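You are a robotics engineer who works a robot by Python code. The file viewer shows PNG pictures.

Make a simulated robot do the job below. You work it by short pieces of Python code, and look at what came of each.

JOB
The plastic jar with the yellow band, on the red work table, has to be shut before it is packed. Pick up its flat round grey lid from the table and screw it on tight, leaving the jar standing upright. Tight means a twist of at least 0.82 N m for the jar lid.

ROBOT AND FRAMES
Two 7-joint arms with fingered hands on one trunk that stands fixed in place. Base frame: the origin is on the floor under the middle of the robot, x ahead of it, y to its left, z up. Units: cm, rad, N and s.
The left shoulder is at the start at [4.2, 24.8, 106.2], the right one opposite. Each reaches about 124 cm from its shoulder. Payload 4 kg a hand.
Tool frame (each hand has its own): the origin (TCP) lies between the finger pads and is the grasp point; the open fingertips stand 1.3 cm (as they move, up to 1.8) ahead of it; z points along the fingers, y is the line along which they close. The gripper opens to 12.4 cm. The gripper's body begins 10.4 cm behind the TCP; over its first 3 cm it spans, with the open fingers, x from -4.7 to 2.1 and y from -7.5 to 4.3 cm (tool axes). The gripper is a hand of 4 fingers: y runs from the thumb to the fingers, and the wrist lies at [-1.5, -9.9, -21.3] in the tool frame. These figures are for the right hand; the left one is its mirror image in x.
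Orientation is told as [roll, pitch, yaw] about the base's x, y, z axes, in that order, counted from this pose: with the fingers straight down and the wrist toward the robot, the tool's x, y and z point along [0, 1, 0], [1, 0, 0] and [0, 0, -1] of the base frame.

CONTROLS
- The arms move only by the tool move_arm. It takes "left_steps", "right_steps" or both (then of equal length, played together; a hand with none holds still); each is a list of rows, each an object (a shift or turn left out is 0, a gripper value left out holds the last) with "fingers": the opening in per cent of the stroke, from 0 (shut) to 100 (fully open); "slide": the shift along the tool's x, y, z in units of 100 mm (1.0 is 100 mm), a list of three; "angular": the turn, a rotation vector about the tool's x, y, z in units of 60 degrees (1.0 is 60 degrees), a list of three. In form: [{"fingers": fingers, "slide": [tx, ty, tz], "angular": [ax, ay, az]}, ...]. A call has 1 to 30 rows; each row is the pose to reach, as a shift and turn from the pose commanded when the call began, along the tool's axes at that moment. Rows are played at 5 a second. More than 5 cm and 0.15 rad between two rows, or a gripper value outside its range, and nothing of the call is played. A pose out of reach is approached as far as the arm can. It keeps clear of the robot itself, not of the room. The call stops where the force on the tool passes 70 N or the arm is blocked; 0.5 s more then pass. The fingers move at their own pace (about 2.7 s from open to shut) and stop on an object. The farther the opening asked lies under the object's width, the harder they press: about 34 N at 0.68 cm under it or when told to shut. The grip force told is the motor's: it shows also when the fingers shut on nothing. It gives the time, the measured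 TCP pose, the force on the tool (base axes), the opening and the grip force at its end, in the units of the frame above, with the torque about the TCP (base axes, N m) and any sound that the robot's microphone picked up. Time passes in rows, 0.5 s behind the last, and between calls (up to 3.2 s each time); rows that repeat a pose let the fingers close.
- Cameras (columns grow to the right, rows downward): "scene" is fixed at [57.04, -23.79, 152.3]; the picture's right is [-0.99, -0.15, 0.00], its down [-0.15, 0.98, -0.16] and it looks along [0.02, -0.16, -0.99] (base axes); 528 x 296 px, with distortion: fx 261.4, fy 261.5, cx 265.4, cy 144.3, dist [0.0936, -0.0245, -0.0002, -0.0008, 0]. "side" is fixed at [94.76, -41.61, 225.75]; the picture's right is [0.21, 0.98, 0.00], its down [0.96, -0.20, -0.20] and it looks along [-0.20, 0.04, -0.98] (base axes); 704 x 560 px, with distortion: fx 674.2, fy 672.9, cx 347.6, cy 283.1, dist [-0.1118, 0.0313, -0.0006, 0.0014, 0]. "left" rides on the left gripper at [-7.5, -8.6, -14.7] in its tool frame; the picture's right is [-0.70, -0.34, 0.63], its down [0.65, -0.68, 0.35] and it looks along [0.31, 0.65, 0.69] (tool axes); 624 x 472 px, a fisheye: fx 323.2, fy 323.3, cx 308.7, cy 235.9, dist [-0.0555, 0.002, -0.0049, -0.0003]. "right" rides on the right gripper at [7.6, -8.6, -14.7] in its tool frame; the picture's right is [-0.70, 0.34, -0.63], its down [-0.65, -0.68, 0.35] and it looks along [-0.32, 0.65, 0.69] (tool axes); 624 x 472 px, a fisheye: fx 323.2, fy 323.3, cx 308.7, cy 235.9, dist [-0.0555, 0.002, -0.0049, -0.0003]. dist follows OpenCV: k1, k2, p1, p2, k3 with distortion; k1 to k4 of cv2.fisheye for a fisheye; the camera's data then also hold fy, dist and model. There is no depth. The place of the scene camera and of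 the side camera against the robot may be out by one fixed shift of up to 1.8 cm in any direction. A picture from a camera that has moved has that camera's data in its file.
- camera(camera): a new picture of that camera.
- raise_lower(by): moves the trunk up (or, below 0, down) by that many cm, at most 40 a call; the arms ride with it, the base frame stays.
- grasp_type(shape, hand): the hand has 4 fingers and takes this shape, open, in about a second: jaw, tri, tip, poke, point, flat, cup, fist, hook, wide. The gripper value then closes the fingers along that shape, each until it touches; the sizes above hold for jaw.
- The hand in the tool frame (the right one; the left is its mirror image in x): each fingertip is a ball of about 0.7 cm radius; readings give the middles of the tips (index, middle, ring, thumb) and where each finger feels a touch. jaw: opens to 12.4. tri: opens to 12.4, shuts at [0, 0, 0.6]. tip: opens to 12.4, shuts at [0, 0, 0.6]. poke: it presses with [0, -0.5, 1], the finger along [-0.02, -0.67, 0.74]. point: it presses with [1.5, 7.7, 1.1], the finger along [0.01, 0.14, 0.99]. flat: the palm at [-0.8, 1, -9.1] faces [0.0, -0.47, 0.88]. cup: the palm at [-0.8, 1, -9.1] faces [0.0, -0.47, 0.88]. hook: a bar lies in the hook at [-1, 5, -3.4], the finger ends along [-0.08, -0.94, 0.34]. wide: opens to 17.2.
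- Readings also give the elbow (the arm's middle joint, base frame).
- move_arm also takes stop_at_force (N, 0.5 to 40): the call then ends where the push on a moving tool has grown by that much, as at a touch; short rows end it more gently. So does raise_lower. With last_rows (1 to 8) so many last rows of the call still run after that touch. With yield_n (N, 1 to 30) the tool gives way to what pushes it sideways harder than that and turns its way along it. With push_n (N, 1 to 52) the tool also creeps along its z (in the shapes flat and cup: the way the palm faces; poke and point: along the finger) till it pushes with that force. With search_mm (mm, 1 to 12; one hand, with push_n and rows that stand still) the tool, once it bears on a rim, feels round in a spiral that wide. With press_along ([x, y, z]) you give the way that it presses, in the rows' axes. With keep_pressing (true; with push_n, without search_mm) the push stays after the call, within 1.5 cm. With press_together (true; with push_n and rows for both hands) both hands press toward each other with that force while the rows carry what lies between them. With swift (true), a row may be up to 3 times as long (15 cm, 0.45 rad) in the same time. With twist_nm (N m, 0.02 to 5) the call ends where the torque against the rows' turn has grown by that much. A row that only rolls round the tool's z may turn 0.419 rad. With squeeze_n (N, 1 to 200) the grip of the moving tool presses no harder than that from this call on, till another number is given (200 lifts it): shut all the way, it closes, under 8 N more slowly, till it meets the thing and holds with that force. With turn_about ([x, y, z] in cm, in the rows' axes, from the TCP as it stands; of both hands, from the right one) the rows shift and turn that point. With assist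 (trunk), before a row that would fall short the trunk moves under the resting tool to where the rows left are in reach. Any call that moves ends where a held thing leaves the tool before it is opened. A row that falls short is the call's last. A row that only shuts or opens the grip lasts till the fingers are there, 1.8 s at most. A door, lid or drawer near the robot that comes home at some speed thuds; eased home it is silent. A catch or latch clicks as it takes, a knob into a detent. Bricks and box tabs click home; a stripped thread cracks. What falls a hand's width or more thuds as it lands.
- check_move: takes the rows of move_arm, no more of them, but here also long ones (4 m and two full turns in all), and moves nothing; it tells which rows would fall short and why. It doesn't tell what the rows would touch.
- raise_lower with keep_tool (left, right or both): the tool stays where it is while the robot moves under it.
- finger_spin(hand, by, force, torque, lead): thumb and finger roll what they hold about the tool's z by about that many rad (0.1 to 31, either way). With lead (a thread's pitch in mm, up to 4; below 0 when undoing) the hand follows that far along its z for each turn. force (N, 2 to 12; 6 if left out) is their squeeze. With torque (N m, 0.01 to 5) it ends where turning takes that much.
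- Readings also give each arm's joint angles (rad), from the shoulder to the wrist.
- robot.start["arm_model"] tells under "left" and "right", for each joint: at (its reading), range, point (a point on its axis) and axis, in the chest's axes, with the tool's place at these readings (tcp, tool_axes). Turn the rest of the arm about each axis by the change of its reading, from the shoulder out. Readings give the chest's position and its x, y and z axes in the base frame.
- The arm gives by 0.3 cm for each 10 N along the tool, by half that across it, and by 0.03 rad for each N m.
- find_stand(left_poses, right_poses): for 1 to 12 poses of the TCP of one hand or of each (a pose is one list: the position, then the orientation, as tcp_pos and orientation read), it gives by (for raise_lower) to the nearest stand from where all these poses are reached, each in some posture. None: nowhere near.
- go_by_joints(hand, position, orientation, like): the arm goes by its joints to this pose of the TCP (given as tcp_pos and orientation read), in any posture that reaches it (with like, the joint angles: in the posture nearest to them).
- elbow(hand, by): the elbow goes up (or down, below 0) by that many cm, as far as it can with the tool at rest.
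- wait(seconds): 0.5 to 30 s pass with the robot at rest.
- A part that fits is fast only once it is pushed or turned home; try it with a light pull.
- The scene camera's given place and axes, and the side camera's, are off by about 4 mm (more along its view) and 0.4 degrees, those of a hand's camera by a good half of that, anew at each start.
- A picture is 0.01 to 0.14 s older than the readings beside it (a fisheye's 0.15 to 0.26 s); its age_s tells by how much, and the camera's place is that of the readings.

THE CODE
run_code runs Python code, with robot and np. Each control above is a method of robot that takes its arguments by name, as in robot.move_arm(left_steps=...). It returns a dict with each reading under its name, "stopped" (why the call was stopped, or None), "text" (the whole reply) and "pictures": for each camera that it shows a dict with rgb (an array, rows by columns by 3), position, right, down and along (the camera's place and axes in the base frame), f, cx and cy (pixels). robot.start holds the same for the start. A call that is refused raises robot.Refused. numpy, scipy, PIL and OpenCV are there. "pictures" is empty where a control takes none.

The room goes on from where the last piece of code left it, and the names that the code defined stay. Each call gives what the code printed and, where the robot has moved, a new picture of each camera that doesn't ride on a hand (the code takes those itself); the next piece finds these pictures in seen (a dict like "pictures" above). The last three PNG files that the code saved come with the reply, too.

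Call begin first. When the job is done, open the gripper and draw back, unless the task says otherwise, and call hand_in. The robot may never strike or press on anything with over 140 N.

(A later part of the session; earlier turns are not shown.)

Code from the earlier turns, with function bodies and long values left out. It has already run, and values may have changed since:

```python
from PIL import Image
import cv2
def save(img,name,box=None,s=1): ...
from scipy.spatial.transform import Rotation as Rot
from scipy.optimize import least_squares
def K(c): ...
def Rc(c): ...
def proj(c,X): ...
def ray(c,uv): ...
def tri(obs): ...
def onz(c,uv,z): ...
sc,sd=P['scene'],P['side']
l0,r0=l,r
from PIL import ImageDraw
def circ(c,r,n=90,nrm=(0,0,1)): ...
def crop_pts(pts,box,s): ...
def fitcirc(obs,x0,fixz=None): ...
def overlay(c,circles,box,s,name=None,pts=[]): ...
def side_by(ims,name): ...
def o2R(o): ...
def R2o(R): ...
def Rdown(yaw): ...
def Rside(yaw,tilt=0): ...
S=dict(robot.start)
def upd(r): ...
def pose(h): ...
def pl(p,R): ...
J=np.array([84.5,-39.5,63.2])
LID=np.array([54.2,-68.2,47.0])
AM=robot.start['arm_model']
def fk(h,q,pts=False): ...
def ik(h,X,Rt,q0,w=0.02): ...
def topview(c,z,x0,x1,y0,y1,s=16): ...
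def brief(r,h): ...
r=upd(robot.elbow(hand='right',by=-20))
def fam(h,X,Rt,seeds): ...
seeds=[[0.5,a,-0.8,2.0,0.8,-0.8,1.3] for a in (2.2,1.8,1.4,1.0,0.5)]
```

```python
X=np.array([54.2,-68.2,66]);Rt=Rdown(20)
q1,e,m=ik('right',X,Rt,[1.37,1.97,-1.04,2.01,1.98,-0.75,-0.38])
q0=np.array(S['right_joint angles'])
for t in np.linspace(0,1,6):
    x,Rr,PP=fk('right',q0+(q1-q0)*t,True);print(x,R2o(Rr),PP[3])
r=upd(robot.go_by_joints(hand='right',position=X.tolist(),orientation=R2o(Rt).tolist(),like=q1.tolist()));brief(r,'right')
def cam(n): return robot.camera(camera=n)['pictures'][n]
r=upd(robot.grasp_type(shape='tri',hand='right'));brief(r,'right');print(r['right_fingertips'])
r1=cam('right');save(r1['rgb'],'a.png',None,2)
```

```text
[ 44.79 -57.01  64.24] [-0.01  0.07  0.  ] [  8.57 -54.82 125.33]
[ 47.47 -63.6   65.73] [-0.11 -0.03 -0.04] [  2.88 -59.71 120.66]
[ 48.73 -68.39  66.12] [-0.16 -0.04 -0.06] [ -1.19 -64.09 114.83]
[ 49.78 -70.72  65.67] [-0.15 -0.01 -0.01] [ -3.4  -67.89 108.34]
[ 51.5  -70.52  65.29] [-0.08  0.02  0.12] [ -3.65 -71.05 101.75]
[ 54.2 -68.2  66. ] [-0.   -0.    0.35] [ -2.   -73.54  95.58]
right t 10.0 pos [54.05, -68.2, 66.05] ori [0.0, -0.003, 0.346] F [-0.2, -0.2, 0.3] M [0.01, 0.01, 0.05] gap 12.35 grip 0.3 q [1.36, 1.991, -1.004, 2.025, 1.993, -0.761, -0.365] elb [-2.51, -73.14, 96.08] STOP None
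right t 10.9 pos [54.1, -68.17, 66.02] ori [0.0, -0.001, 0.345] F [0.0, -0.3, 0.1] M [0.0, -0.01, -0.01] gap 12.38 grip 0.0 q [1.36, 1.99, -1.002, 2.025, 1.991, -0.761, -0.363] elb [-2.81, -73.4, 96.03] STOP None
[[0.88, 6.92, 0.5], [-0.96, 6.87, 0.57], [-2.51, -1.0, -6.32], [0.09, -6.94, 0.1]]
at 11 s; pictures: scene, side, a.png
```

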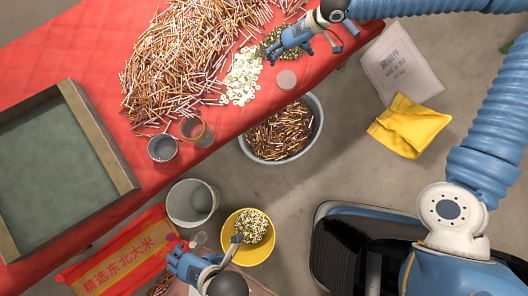

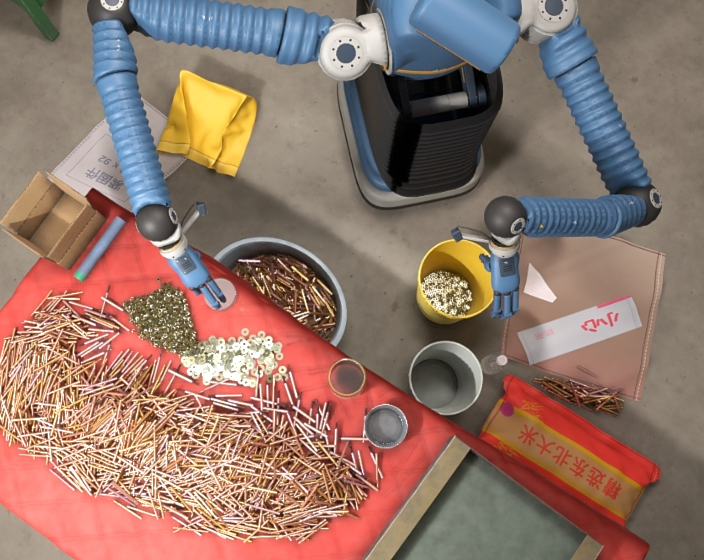

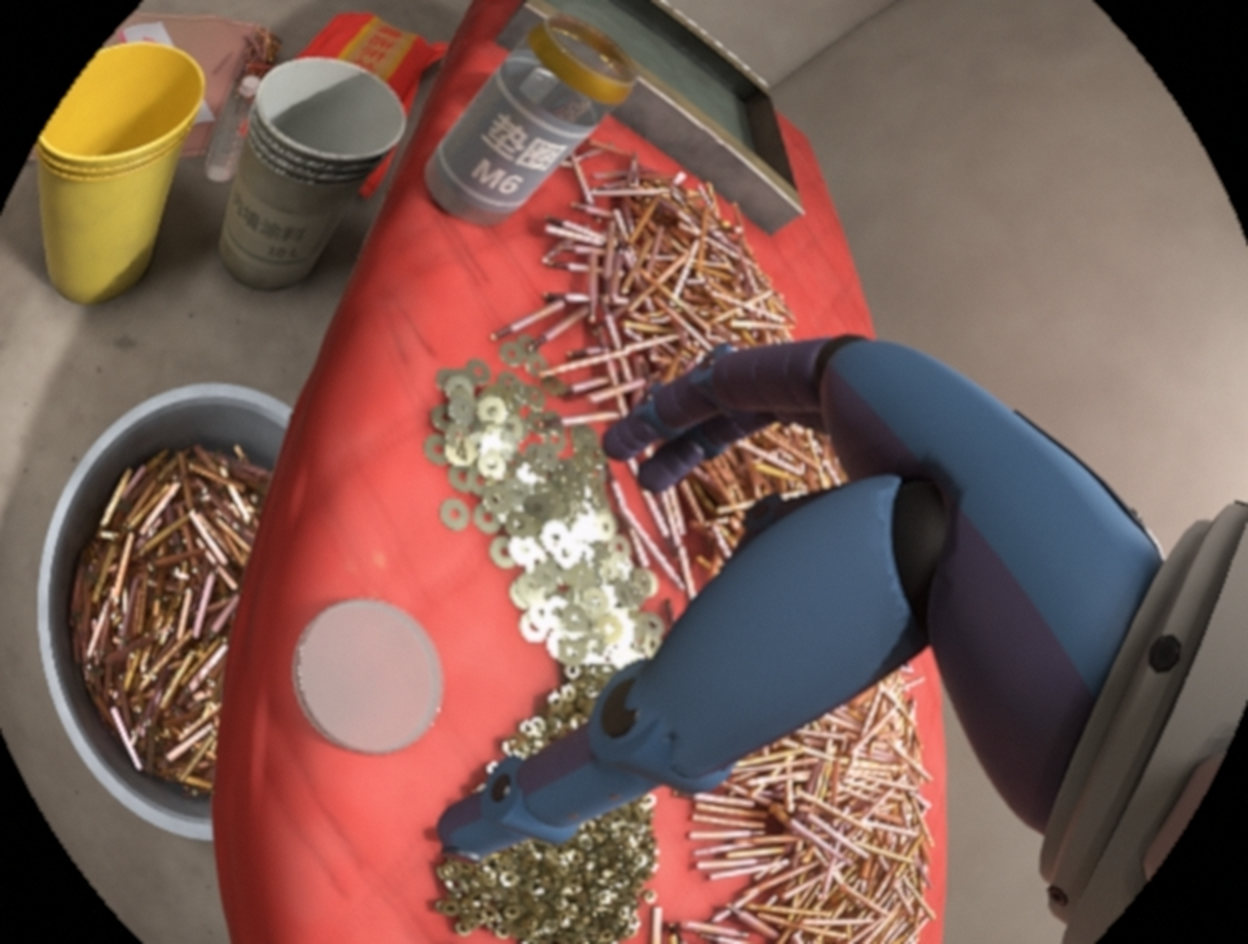

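```python
def rows_to(h,X,Rt=None,step=2.5,astep=0.1,fing=None,hold=1,n=None):
    p,R=pose(h)
    d=R.T@(np.array(X,float)-p);rv=np.zeros(3) if Rt is None else Rot.from_matrix(R.T@Rt).as_rotvec()
    if n is None: n=int(max(1,np.ceil(np.linalg.norm(d)/step),np.ceil(np.linalg.norm(rv)/astep)))
    rows=[]
    for i in list(range(1,n+1))+[n]*hold:
        row={'slide':(d*i/n/10).tolist(),'angular':(rv*i/n/(np.pi/3)).tolist()}
        if fing is not None: row['fingers']=fing
        rows.append(row)
    return rows
def mv(h,X,Rt=None,step=2.5,astep=0.1,fing=None,hold=1,n=None,quiet=False,**kw):
    rows=rows_to(h,X,Rt,step,astep,fing,hold,n)
    r=upd(robot.move_arm(**{h+'_steps':rows},**kw))
    if not quiet or r['stopped']: brief(r,h)
    return r
mv('right',[54.2,-68.2,54],Rdown(20));r2=cam('right')
mv('right',[61,-75,55],Rdown(20));r3=cam('right')
def view(c,X,half=70,s=5,circles=[],pts=[]):
    u=proj(c,X)[0].round().astype(int);box=(u[0]-half,u[1]-half,u[0]+half,u[1]+half)
    return overlay(c,circles,box,s,pts=pts),box
ims=[]
for c,n in ((r1,'a'),(r2,'b'),(r3,'c')):
    im,box=view(c,LID,75,6,[circ(LID,4.3,36)]);print(box);im.save(n+'.png')
```

```text
right t 12.5 pos [54.29, -68.41, 54.06] ori [0.003, -0.003, 0.357] F [-0.6, 0.1, 0.4] M [-0.03, -0.01, 0.02] gap 12.38 grip 0.1 q [1.295, 1.923, -1.169, 2.011, 1.929, -0.557, -0.419] elb [0.68, -74.84, 93.86] STOP None
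   > right joints allow a turn about the tool's z of: [0.175, -2.443]
right t 13.8 pos [60.94, -75.0, 54.86] ori [0.0, 0.002, 0.346] F [0.0, 0.3, -0.2] M [-0.01, 0.01, 0.04] gap 12.38 grip 0.0 q [1.312, 1.789, -1.091, 1.777, 1.972, -0.7, -0.513] elb [5.34, -76.22, 89.39] STOP None
   > right joints allow a turn about the tool's z of: [2.443, -2.793]
(np.int64(111), np.int64(261), np.int64(261), np.int64(411))
(np.int64(158), np.int64(248), np.int64(308), np.int64(398))
(np.int64(33), np.int64(222), np.int64(183), np.int64(372))
at 14 s; pictures: scene, side, a.png, b.png, c.png
```

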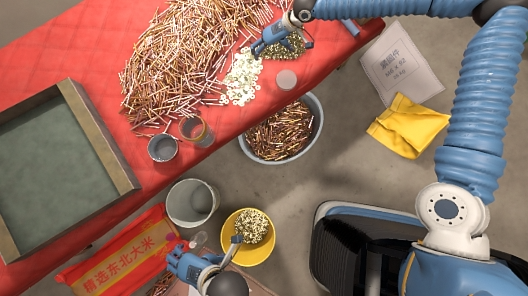

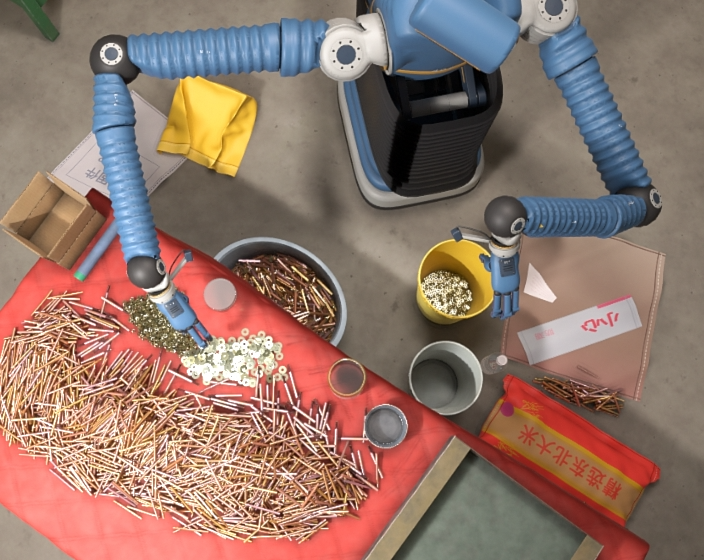

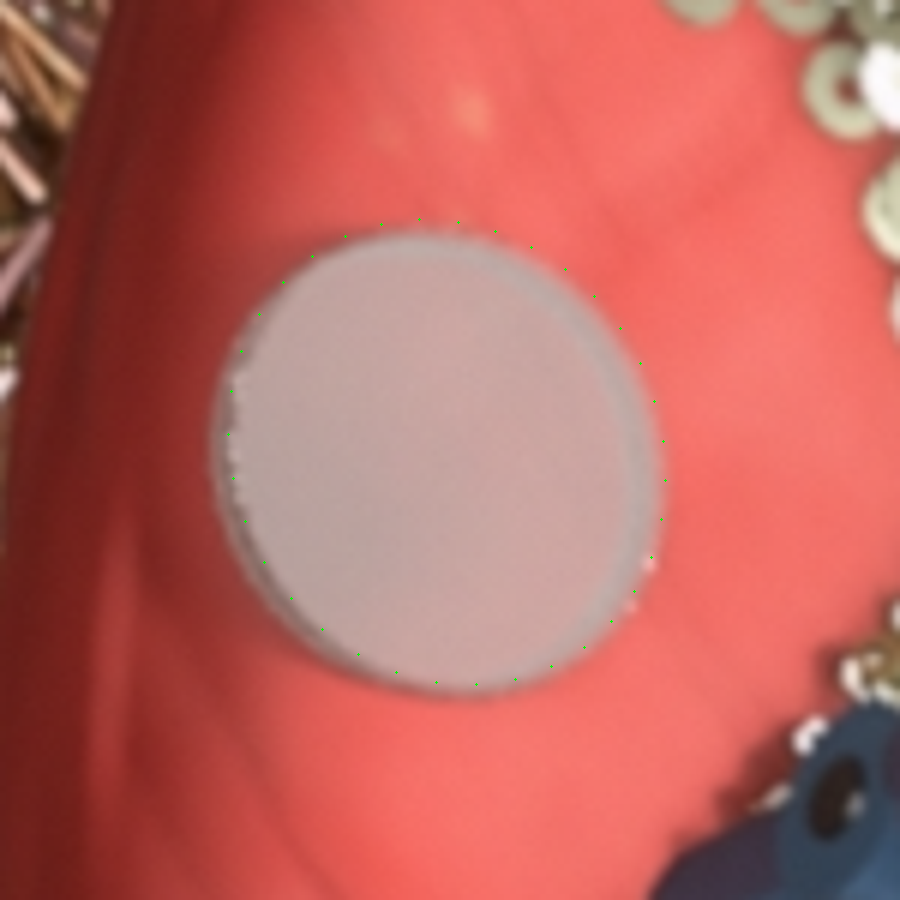

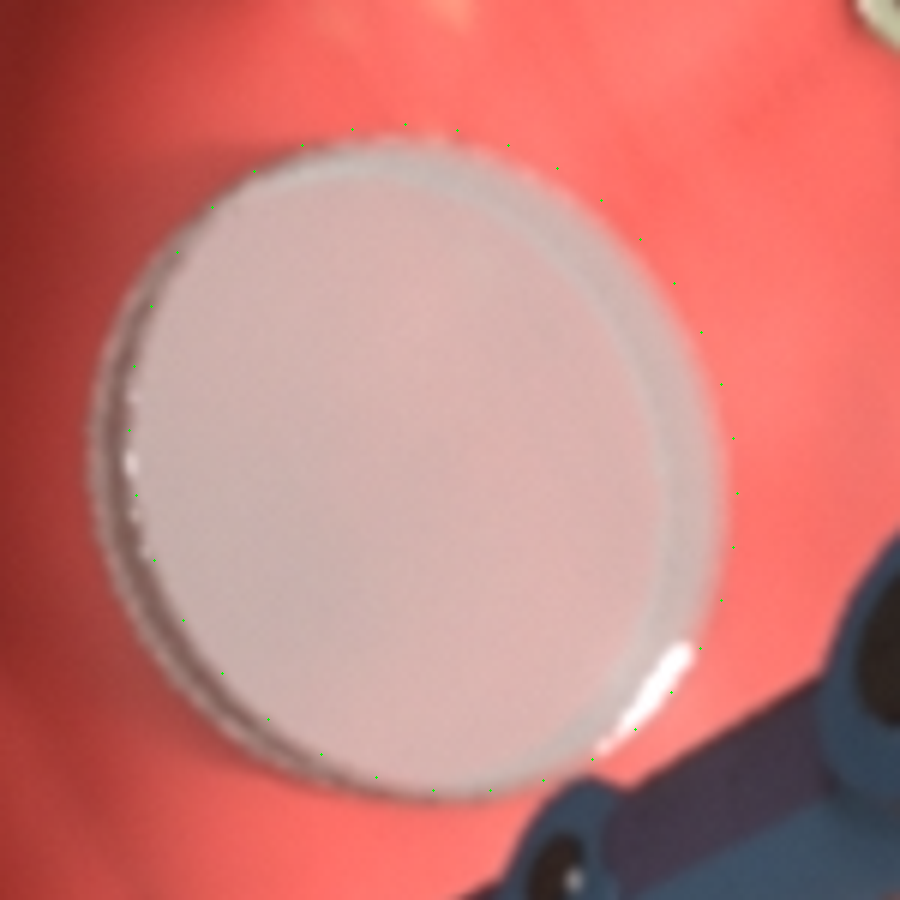

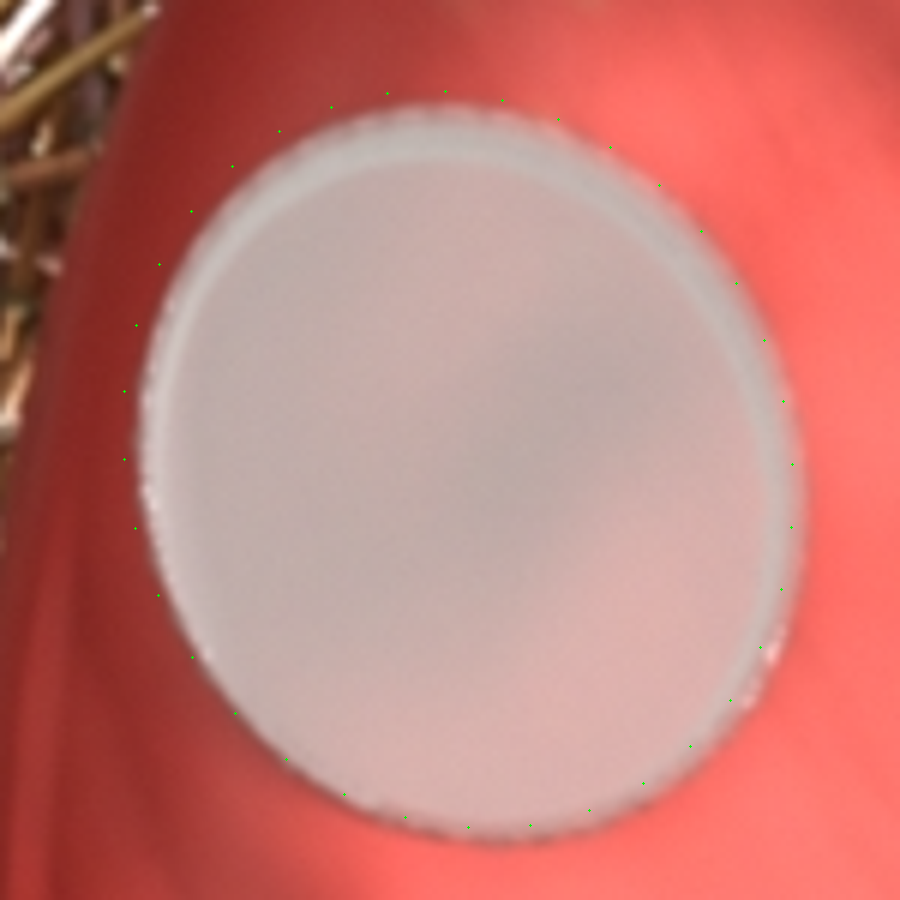

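```python
from scipy.ndimage import map_coordinates, gaussian_filter
from scipy.spatial import ConvexHull
def lid_edge(c,X,rad=4.3,n=48):
    im=c['rgb'].astype(float);sat=(im[...,0]-im[...,1])/(im[...,0]+im[...,1]+1)
    u0=proj(c,X)[0];C=proj(c,circ(X,rad,n+1))[:-1];out=[]
    for p in C:
        d=p-u0;L=np.linalg.norm(d);d/=L;t=np.arange(L-8,L+10,0.1);q=u0+np.outer(t,d)
        s=map_coordinates(sat,[q[:,1],q[:,0]],order=1);o=s[-15:].mean();i=s[:15].mean()
        if o<0.28 or i>0.2: continue
        k=np.where(s<(o+i)/2)[0][-1];out.append(q[k])
    return np.array(out)
def hulld(Pp,pts):
    H=ConvexHull(Pp).equations;return (pts@H[:,:2].T+H[:,2]).max(1)
obs=[(c,lid_edge(c,LID-[0,0,.4])) for c in (r0,r1,r2,r3)]
def f(x): return np.concatenate([hulld(proj(c,np.r_[circ([x[0],x[1],x[2]],x[3],120),circ([x[0],x[1],x[2]-x[4]],x[3],120)]),p) for c,p in obs])
s=least_squares(f,[54.2,-68.2,47,4.3,1.2],loss='soft_l1',diff_step=1e-4);print(s.x,s.fun.std())
x=s.x;ims=[view(c,LID,70,4,[circ(x[:3],x[3],60),circ(x[:3]-[0,0,x[4]],x[3],60)])[0] for c in (r0,r2,r3)];side_by(ims,'a.png')
```

```text
[ 54.35 -68.34  46.15   4.44   1.33] 0.458322802097417
at 14 s; pictures: a.png
```

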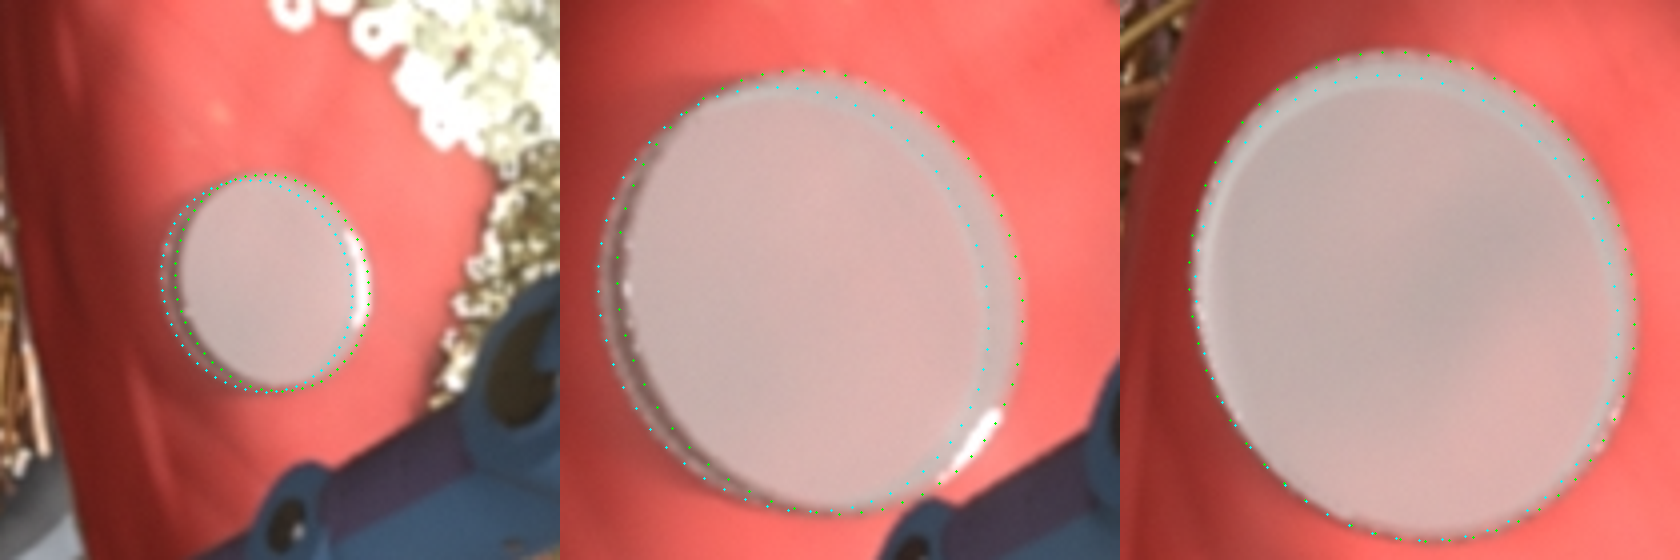

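```python
LID=np.array([54.35,-68.34,46.15])
RL=Rside(-58,12);XL=np.array([72,-19.5,61.])
q1,e,m=ik('left',XL,RL,[1.25,0.1,-1.05,1.8,-0.42,-1.1,2.2]);print(q1,e,m)
q0=np.array(S['left_joint angles'])
for t in np.linspace(0,1,6):
    x,Rr,PP=fk('left',q0+(q1-q0)*t,True);print(x,R2o(Rr),PP[3],PP[5])
r=upd(robot.go_by_joints(hand='left',position=XL.tolist(),orientation=R2o(RL).tolist(),like=q1.tolist()));brief(r,'left')
l1=cam('left');save(l1['rgb'],'a.png',None,2)
```

```text
[ 1.05  0.22 -1.    2.11 -0.36 -1.18  2.3 ] 4.549578147977673e-06 0.4074045057442084
[70.71 -2.29 71.73] [ 0. -0.  0.] [57.9  40.09 67.93] [60.79 -0.87 93.04]
[73.33 -7.3  67.41] [-0.27 -0.09  0.17] [55.87 38.78 61.66] [60.65 -2.14 86.57]
[ 74.95 -11.54  64.37] [-0.56 -0.12  0.32] [52.98 37.45 55.7 ] [59.68 -3.37 80.32]
[ 75.35 -14.95  62.46] [-0.84 -0.11  0.45] [49.29 36.11 50.15] [57.92 -4.56 74.41]
[ 74.38 -17.55  61.42] [-1.11 -0.06  0.53] [44.84 34.76 45.12] [55.46 -5.71 68.93]
[ 72.  -19.5  61. ] [-1.36 -0.    0.56] [39.73 33.4  40.74] [52.39 -6.81 63.96]
left t 17.3 pos [71.98, -19.48, 61.01] ori [-1.361, -0.001, 0.554] F [-0.1, 0.1, 0.7] M [-0.04, -0.01, 0.03] gap 12.38 grip 0.2 q [1.649, 0.398, -1.578, 2.124, -0.227, -1.368, 2.925] elb [55.62, 41.7, 63.25] STOP None
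at 17 s; pictures: scene, side, a.png
```

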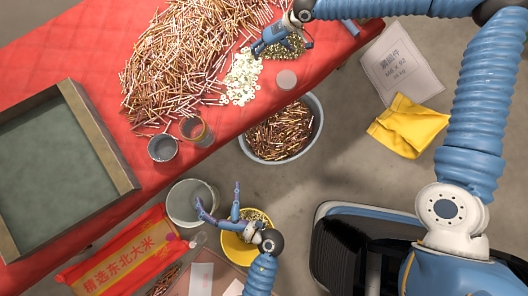

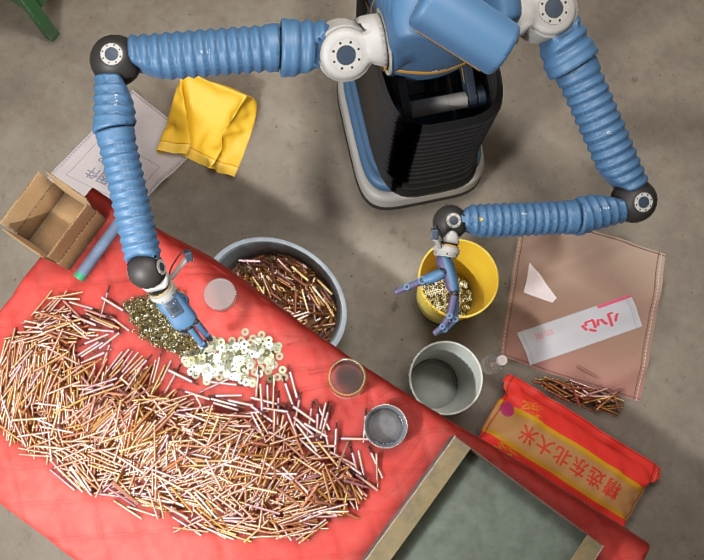

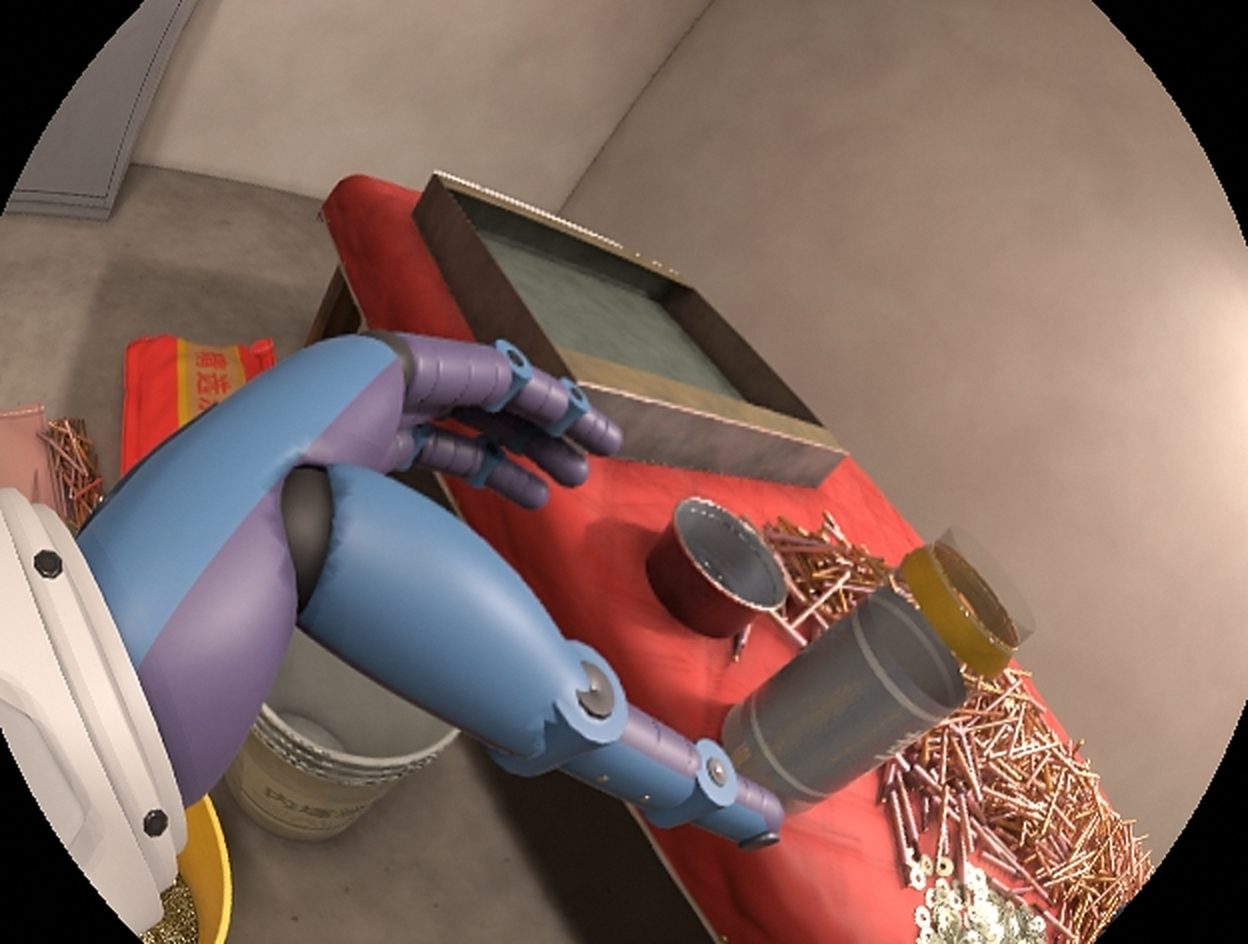

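```python
r=upd(robot.elbow(hand='left',by=-12));brief(r,'left')
mv('left',[76.5,-27.5,57.5],RL);l2=cam('left');save(l2['rgb'],'a.png',None,2)
im,box=view(l2,J,70,7,[circ(J,4.3,36)]);im.save('b.png');print(box)
im,box=view(l1,J,60,7,[circ(J,4.3,36)]);im.save('c.png');print(box)
```

```text
left t 18.9 pos [72.02, -19.51, 60.98] ori [-1.359, -0.001, 0.554] F [1.3, 0.1, 1.0] M [-0.02, -0.04, 0.0] gap 12.38 grip 0.1 q [1.346, 0.356, -1.279, 2.122, -0.3, -1.288, 2.621] elb [48.91, 39.67, 51.05] STOP None
left t 20.2 pos [76.49, -27.49, 57.62] ori [-1.358, 0.0, 0.563] F [-1.0, 0.0, 0.0] M [-0.01, -0.01, -0.01] gap 12.38 grip 0.2 q [1.3, 0.188, -1.248, 1.894, -0.372, -1.199, 2.595] elb [48.69, 31.1, 48.25] STOP None
   > left joints allow a turn about the tool's z of: [5.061, -1.745]
(np.int64(414), np.int64(197), np.int64(554), np.int64(337))
(np.int64(429), np.int64(239), np.int64(549), np.int64(359))
at 20 s; pictures: scene, side, a.png, b.png, c.png
```

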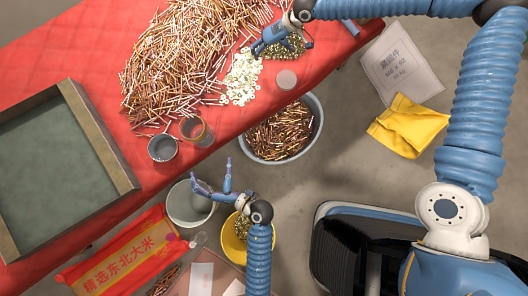

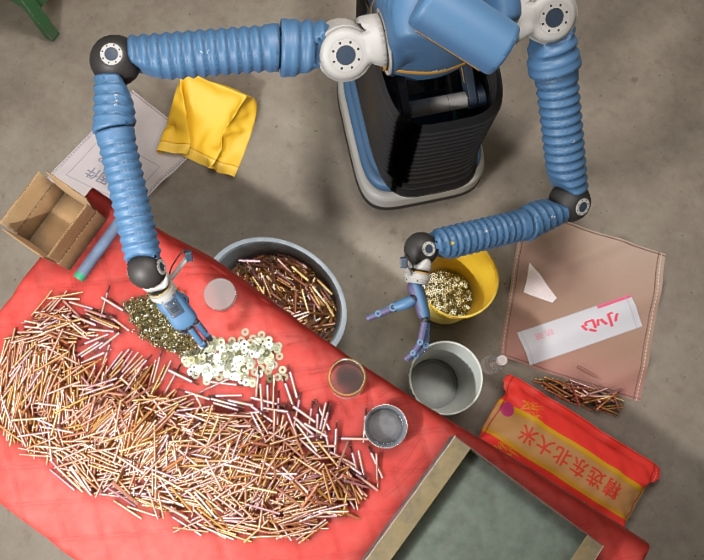

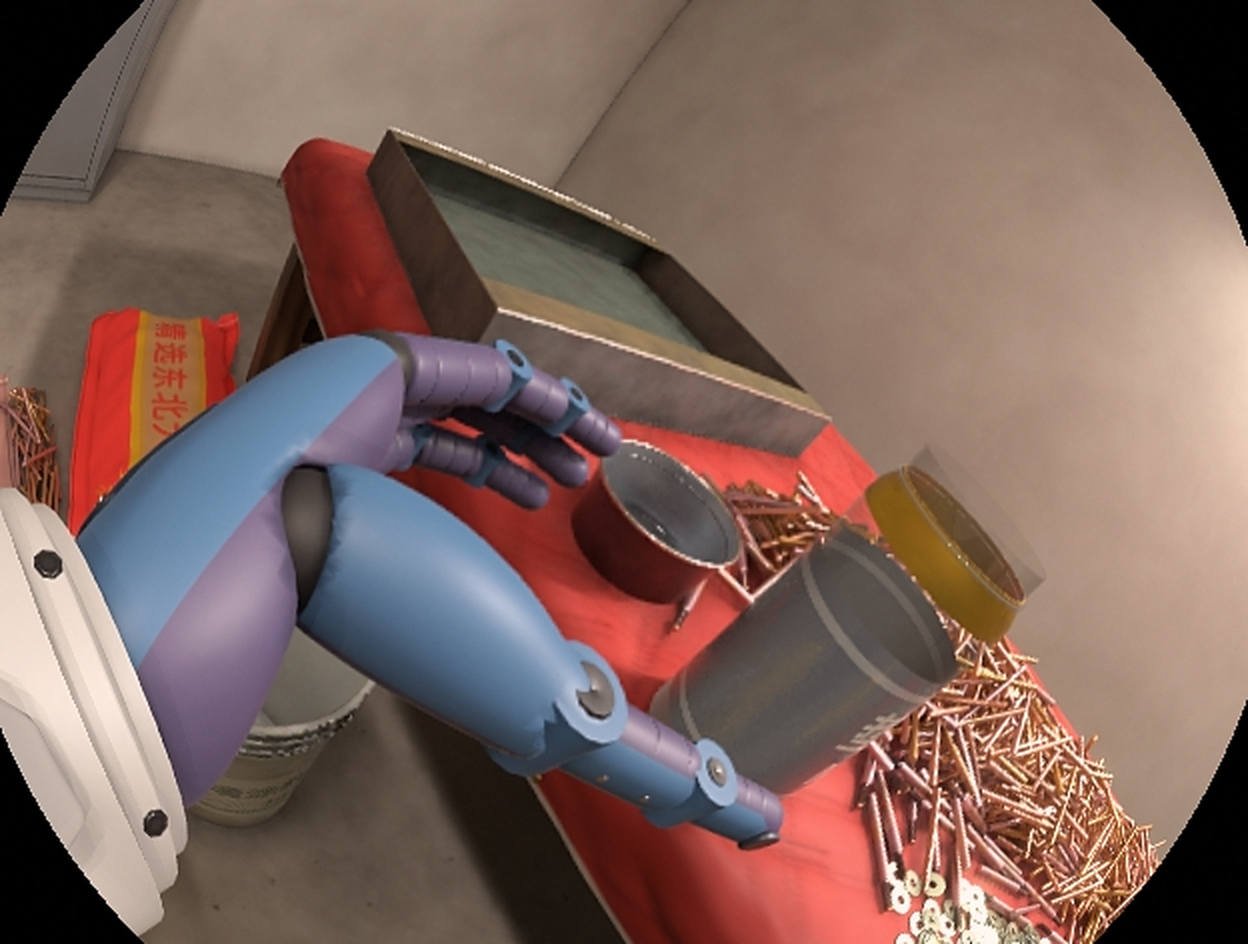

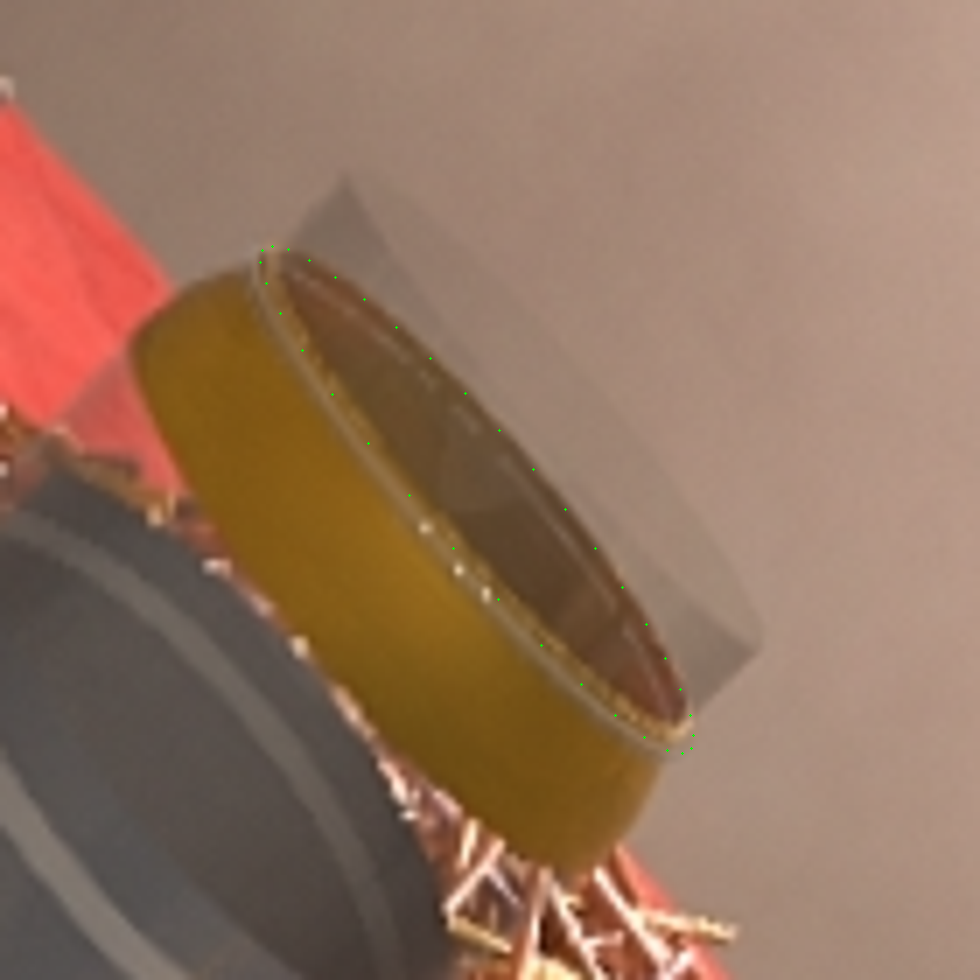

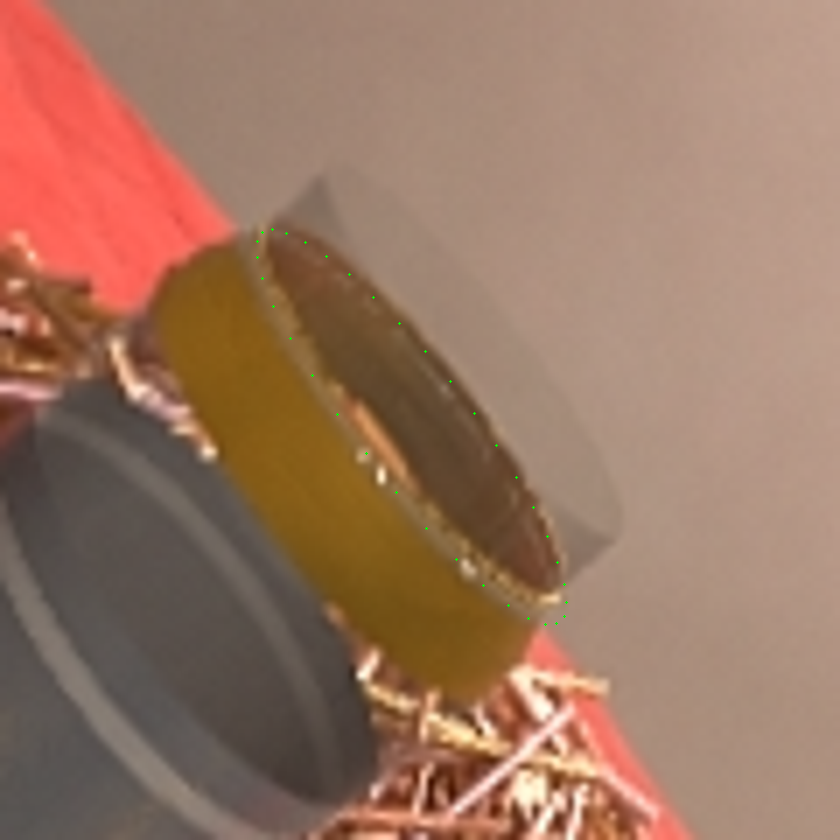

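```python
def upright(c,X,w=7,z0=-5,z1=4,s=50,gain=1.0):
    # image on the vertical plane through X, facing the camera
    X=np.array(X,float);d=X-np.array(c['position']);d[2]=0;d/=np.linalg.norm(d);rt=np.array([d[1],-d[0],0])
    us=np.arange(-w,w,1/s);zs=np.arange(z1,z0,-1/s);Z,U=np.meshgrid(zs,us,indexing='ij')
    Pw=X+U.ravel()[:,None]*rt+Z.ravel()[:,None]*np.array([0,0,1.])
    Q=proj(c,Pw).reshape(*Z.shape,2).astype(np.float32)
    a=cv2.remap(c['rgb'],Q[...,0],Q[...,1],cv2.INTER_CUBIC).astype(float);a=np.clip((a-a.mean())*gain+a.mean()+10,0,255).astype(np.uint8)
    im=Image.fromarray(a);dr=ImageDraw.Draw(im)
    for u in range(-int(w),int(w)+1): dr.line([(u+w)*s,0,(u+w)*s,10],fill='lime');dr.text(((u+w)*s+2,10),str(u),fill='lime')
    for z in range(int(np.ceil(X[2]+z0)),int(X[2]+z1)+1): y=(z1-(z-X[2]))*s;dr.line([0,y,10,y],fill='lime');dr.text((12,y-5),str(z),fill='lime')
    print('cam',np.round(c['position'],1),'dir',d[:2],'right',rt[:2],'dist',np.linalg.norm((X-c['position'])[:2]).round(1))
    return im
Jc=[84.5,-39.5,63]
side_by([upright(c,Jc,7,-21,4,40,1.3) for c in (l1,l2,r2)],'a.png')
side_by([upright(c,Jc,6,-4,4,70,1.8) for c in (l1,l2)],'b.png')
```

```text
cam [ 57.8 -13.1  71.4] dir [ 0.71 -0.7 ] right [-0.7  -0.71] dist 37.6
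cam [ 62.3 -21.3  67.9] dir [ 0.77 -0.63] right [-0.63 -0.77] dist 28.7
cam [ 43.6 -64.2  68.7] dir [0.86 0.52] right [ 0.52 -0.86] dist 47.8
cam [ 57.8 -13.1  71.4] dir [ 0.71 -0.7 ] right [-0.7  -0.71] dist 37.6
cam [ 62.3 -21.3  67.9] dir [ 0.77 -0.63] right [-0.63 -0.77] dist 28.7
at 20 s; pictures: a.png, b.png
```

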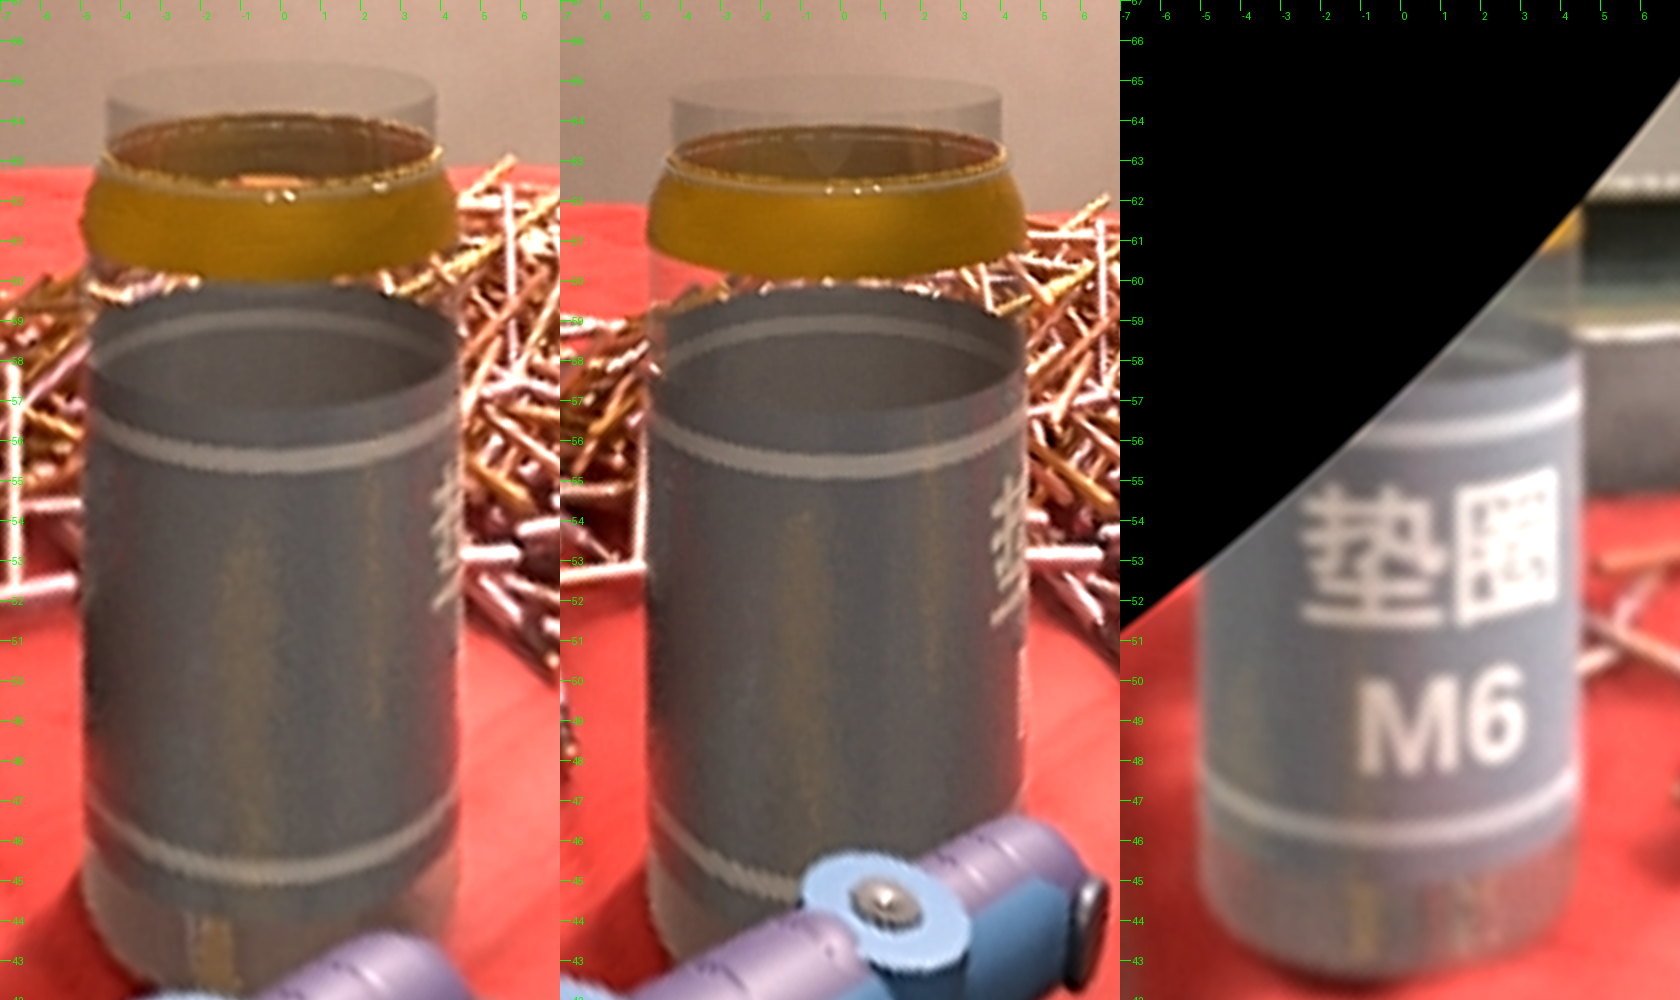

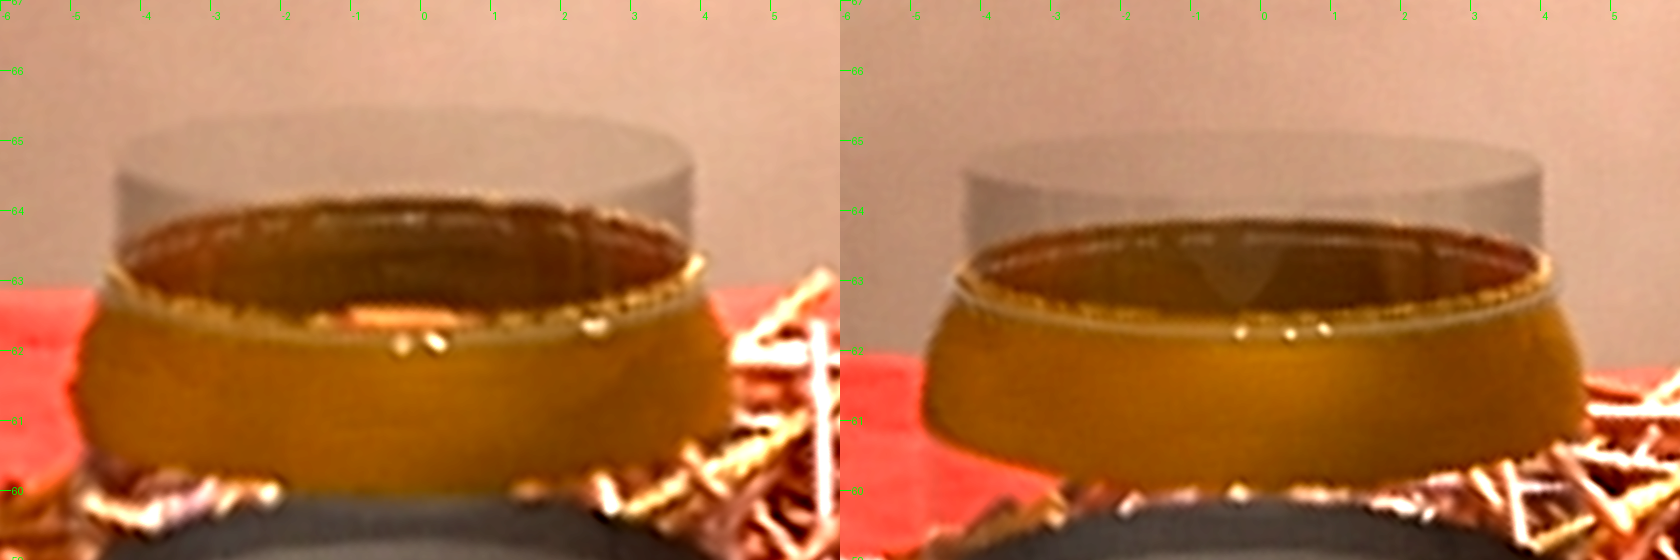

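```python
JX=np.array([84.5,-39.3]);G=np.r_[JX,54.5]
mv('left',G-8*RL[:,2],RL)
mv('left',G,RL,step=1.0,stop_at_force=5)
print(S['left_fingertips'])
l3=cam('left');save(l3['rgb'],'a.png',None,2)
sd1=cam('side');save(sd1['rgb'],'b.png',(280,290,440,460),6)
upright(l3,np.r_[JX,63],7,-12,4,50,1.3).save('c.png')
```

```text
left t 21.4 pos [80.35, -32.58, 56.07] ori [-1.367, 0.005, 0.56] F [0.2, -0.8, -0.2] M [0.01, -0.01, 0.02] gap 12.38 grip 0.0 q [1.332, 0.094, -1.257, 1.723, -0.387, -1.129, 2.637] elb [50.19, 26.41, 49.04] STOP None
   > left joints allow a turn about the tool's z of: [4.712, -1.745]
left t 25.1 pos [84.56, -39.24, 54.6] ori [-1.363, -0.002, 0.56] F [-1.0, 0.4, -1.0] M [0.0, 0.0, -0.04] gap 12.38 grip 0.1 q [1.391, -0.031, -1.29, 1.494, -0.403, -1.056, 2.704] elb [51.84, 19.63, 51.41] STOP None
   > left joints allow a turn about the tool's z of: [4.189, -1.745]
[[-0.81, 6.94, 0.51], [0.9, 6.93, 0.43], [2.63, 7.03, 0.06], [-0.02, -6.94, 0.09]]
cam [ 70.4 -32.9  64.9] dir [ 0.91 -0.41] right [-0.41 -0.91] dist 15.5
at 25 s; pictures: scene, side, a.png, b.png, c.png
```

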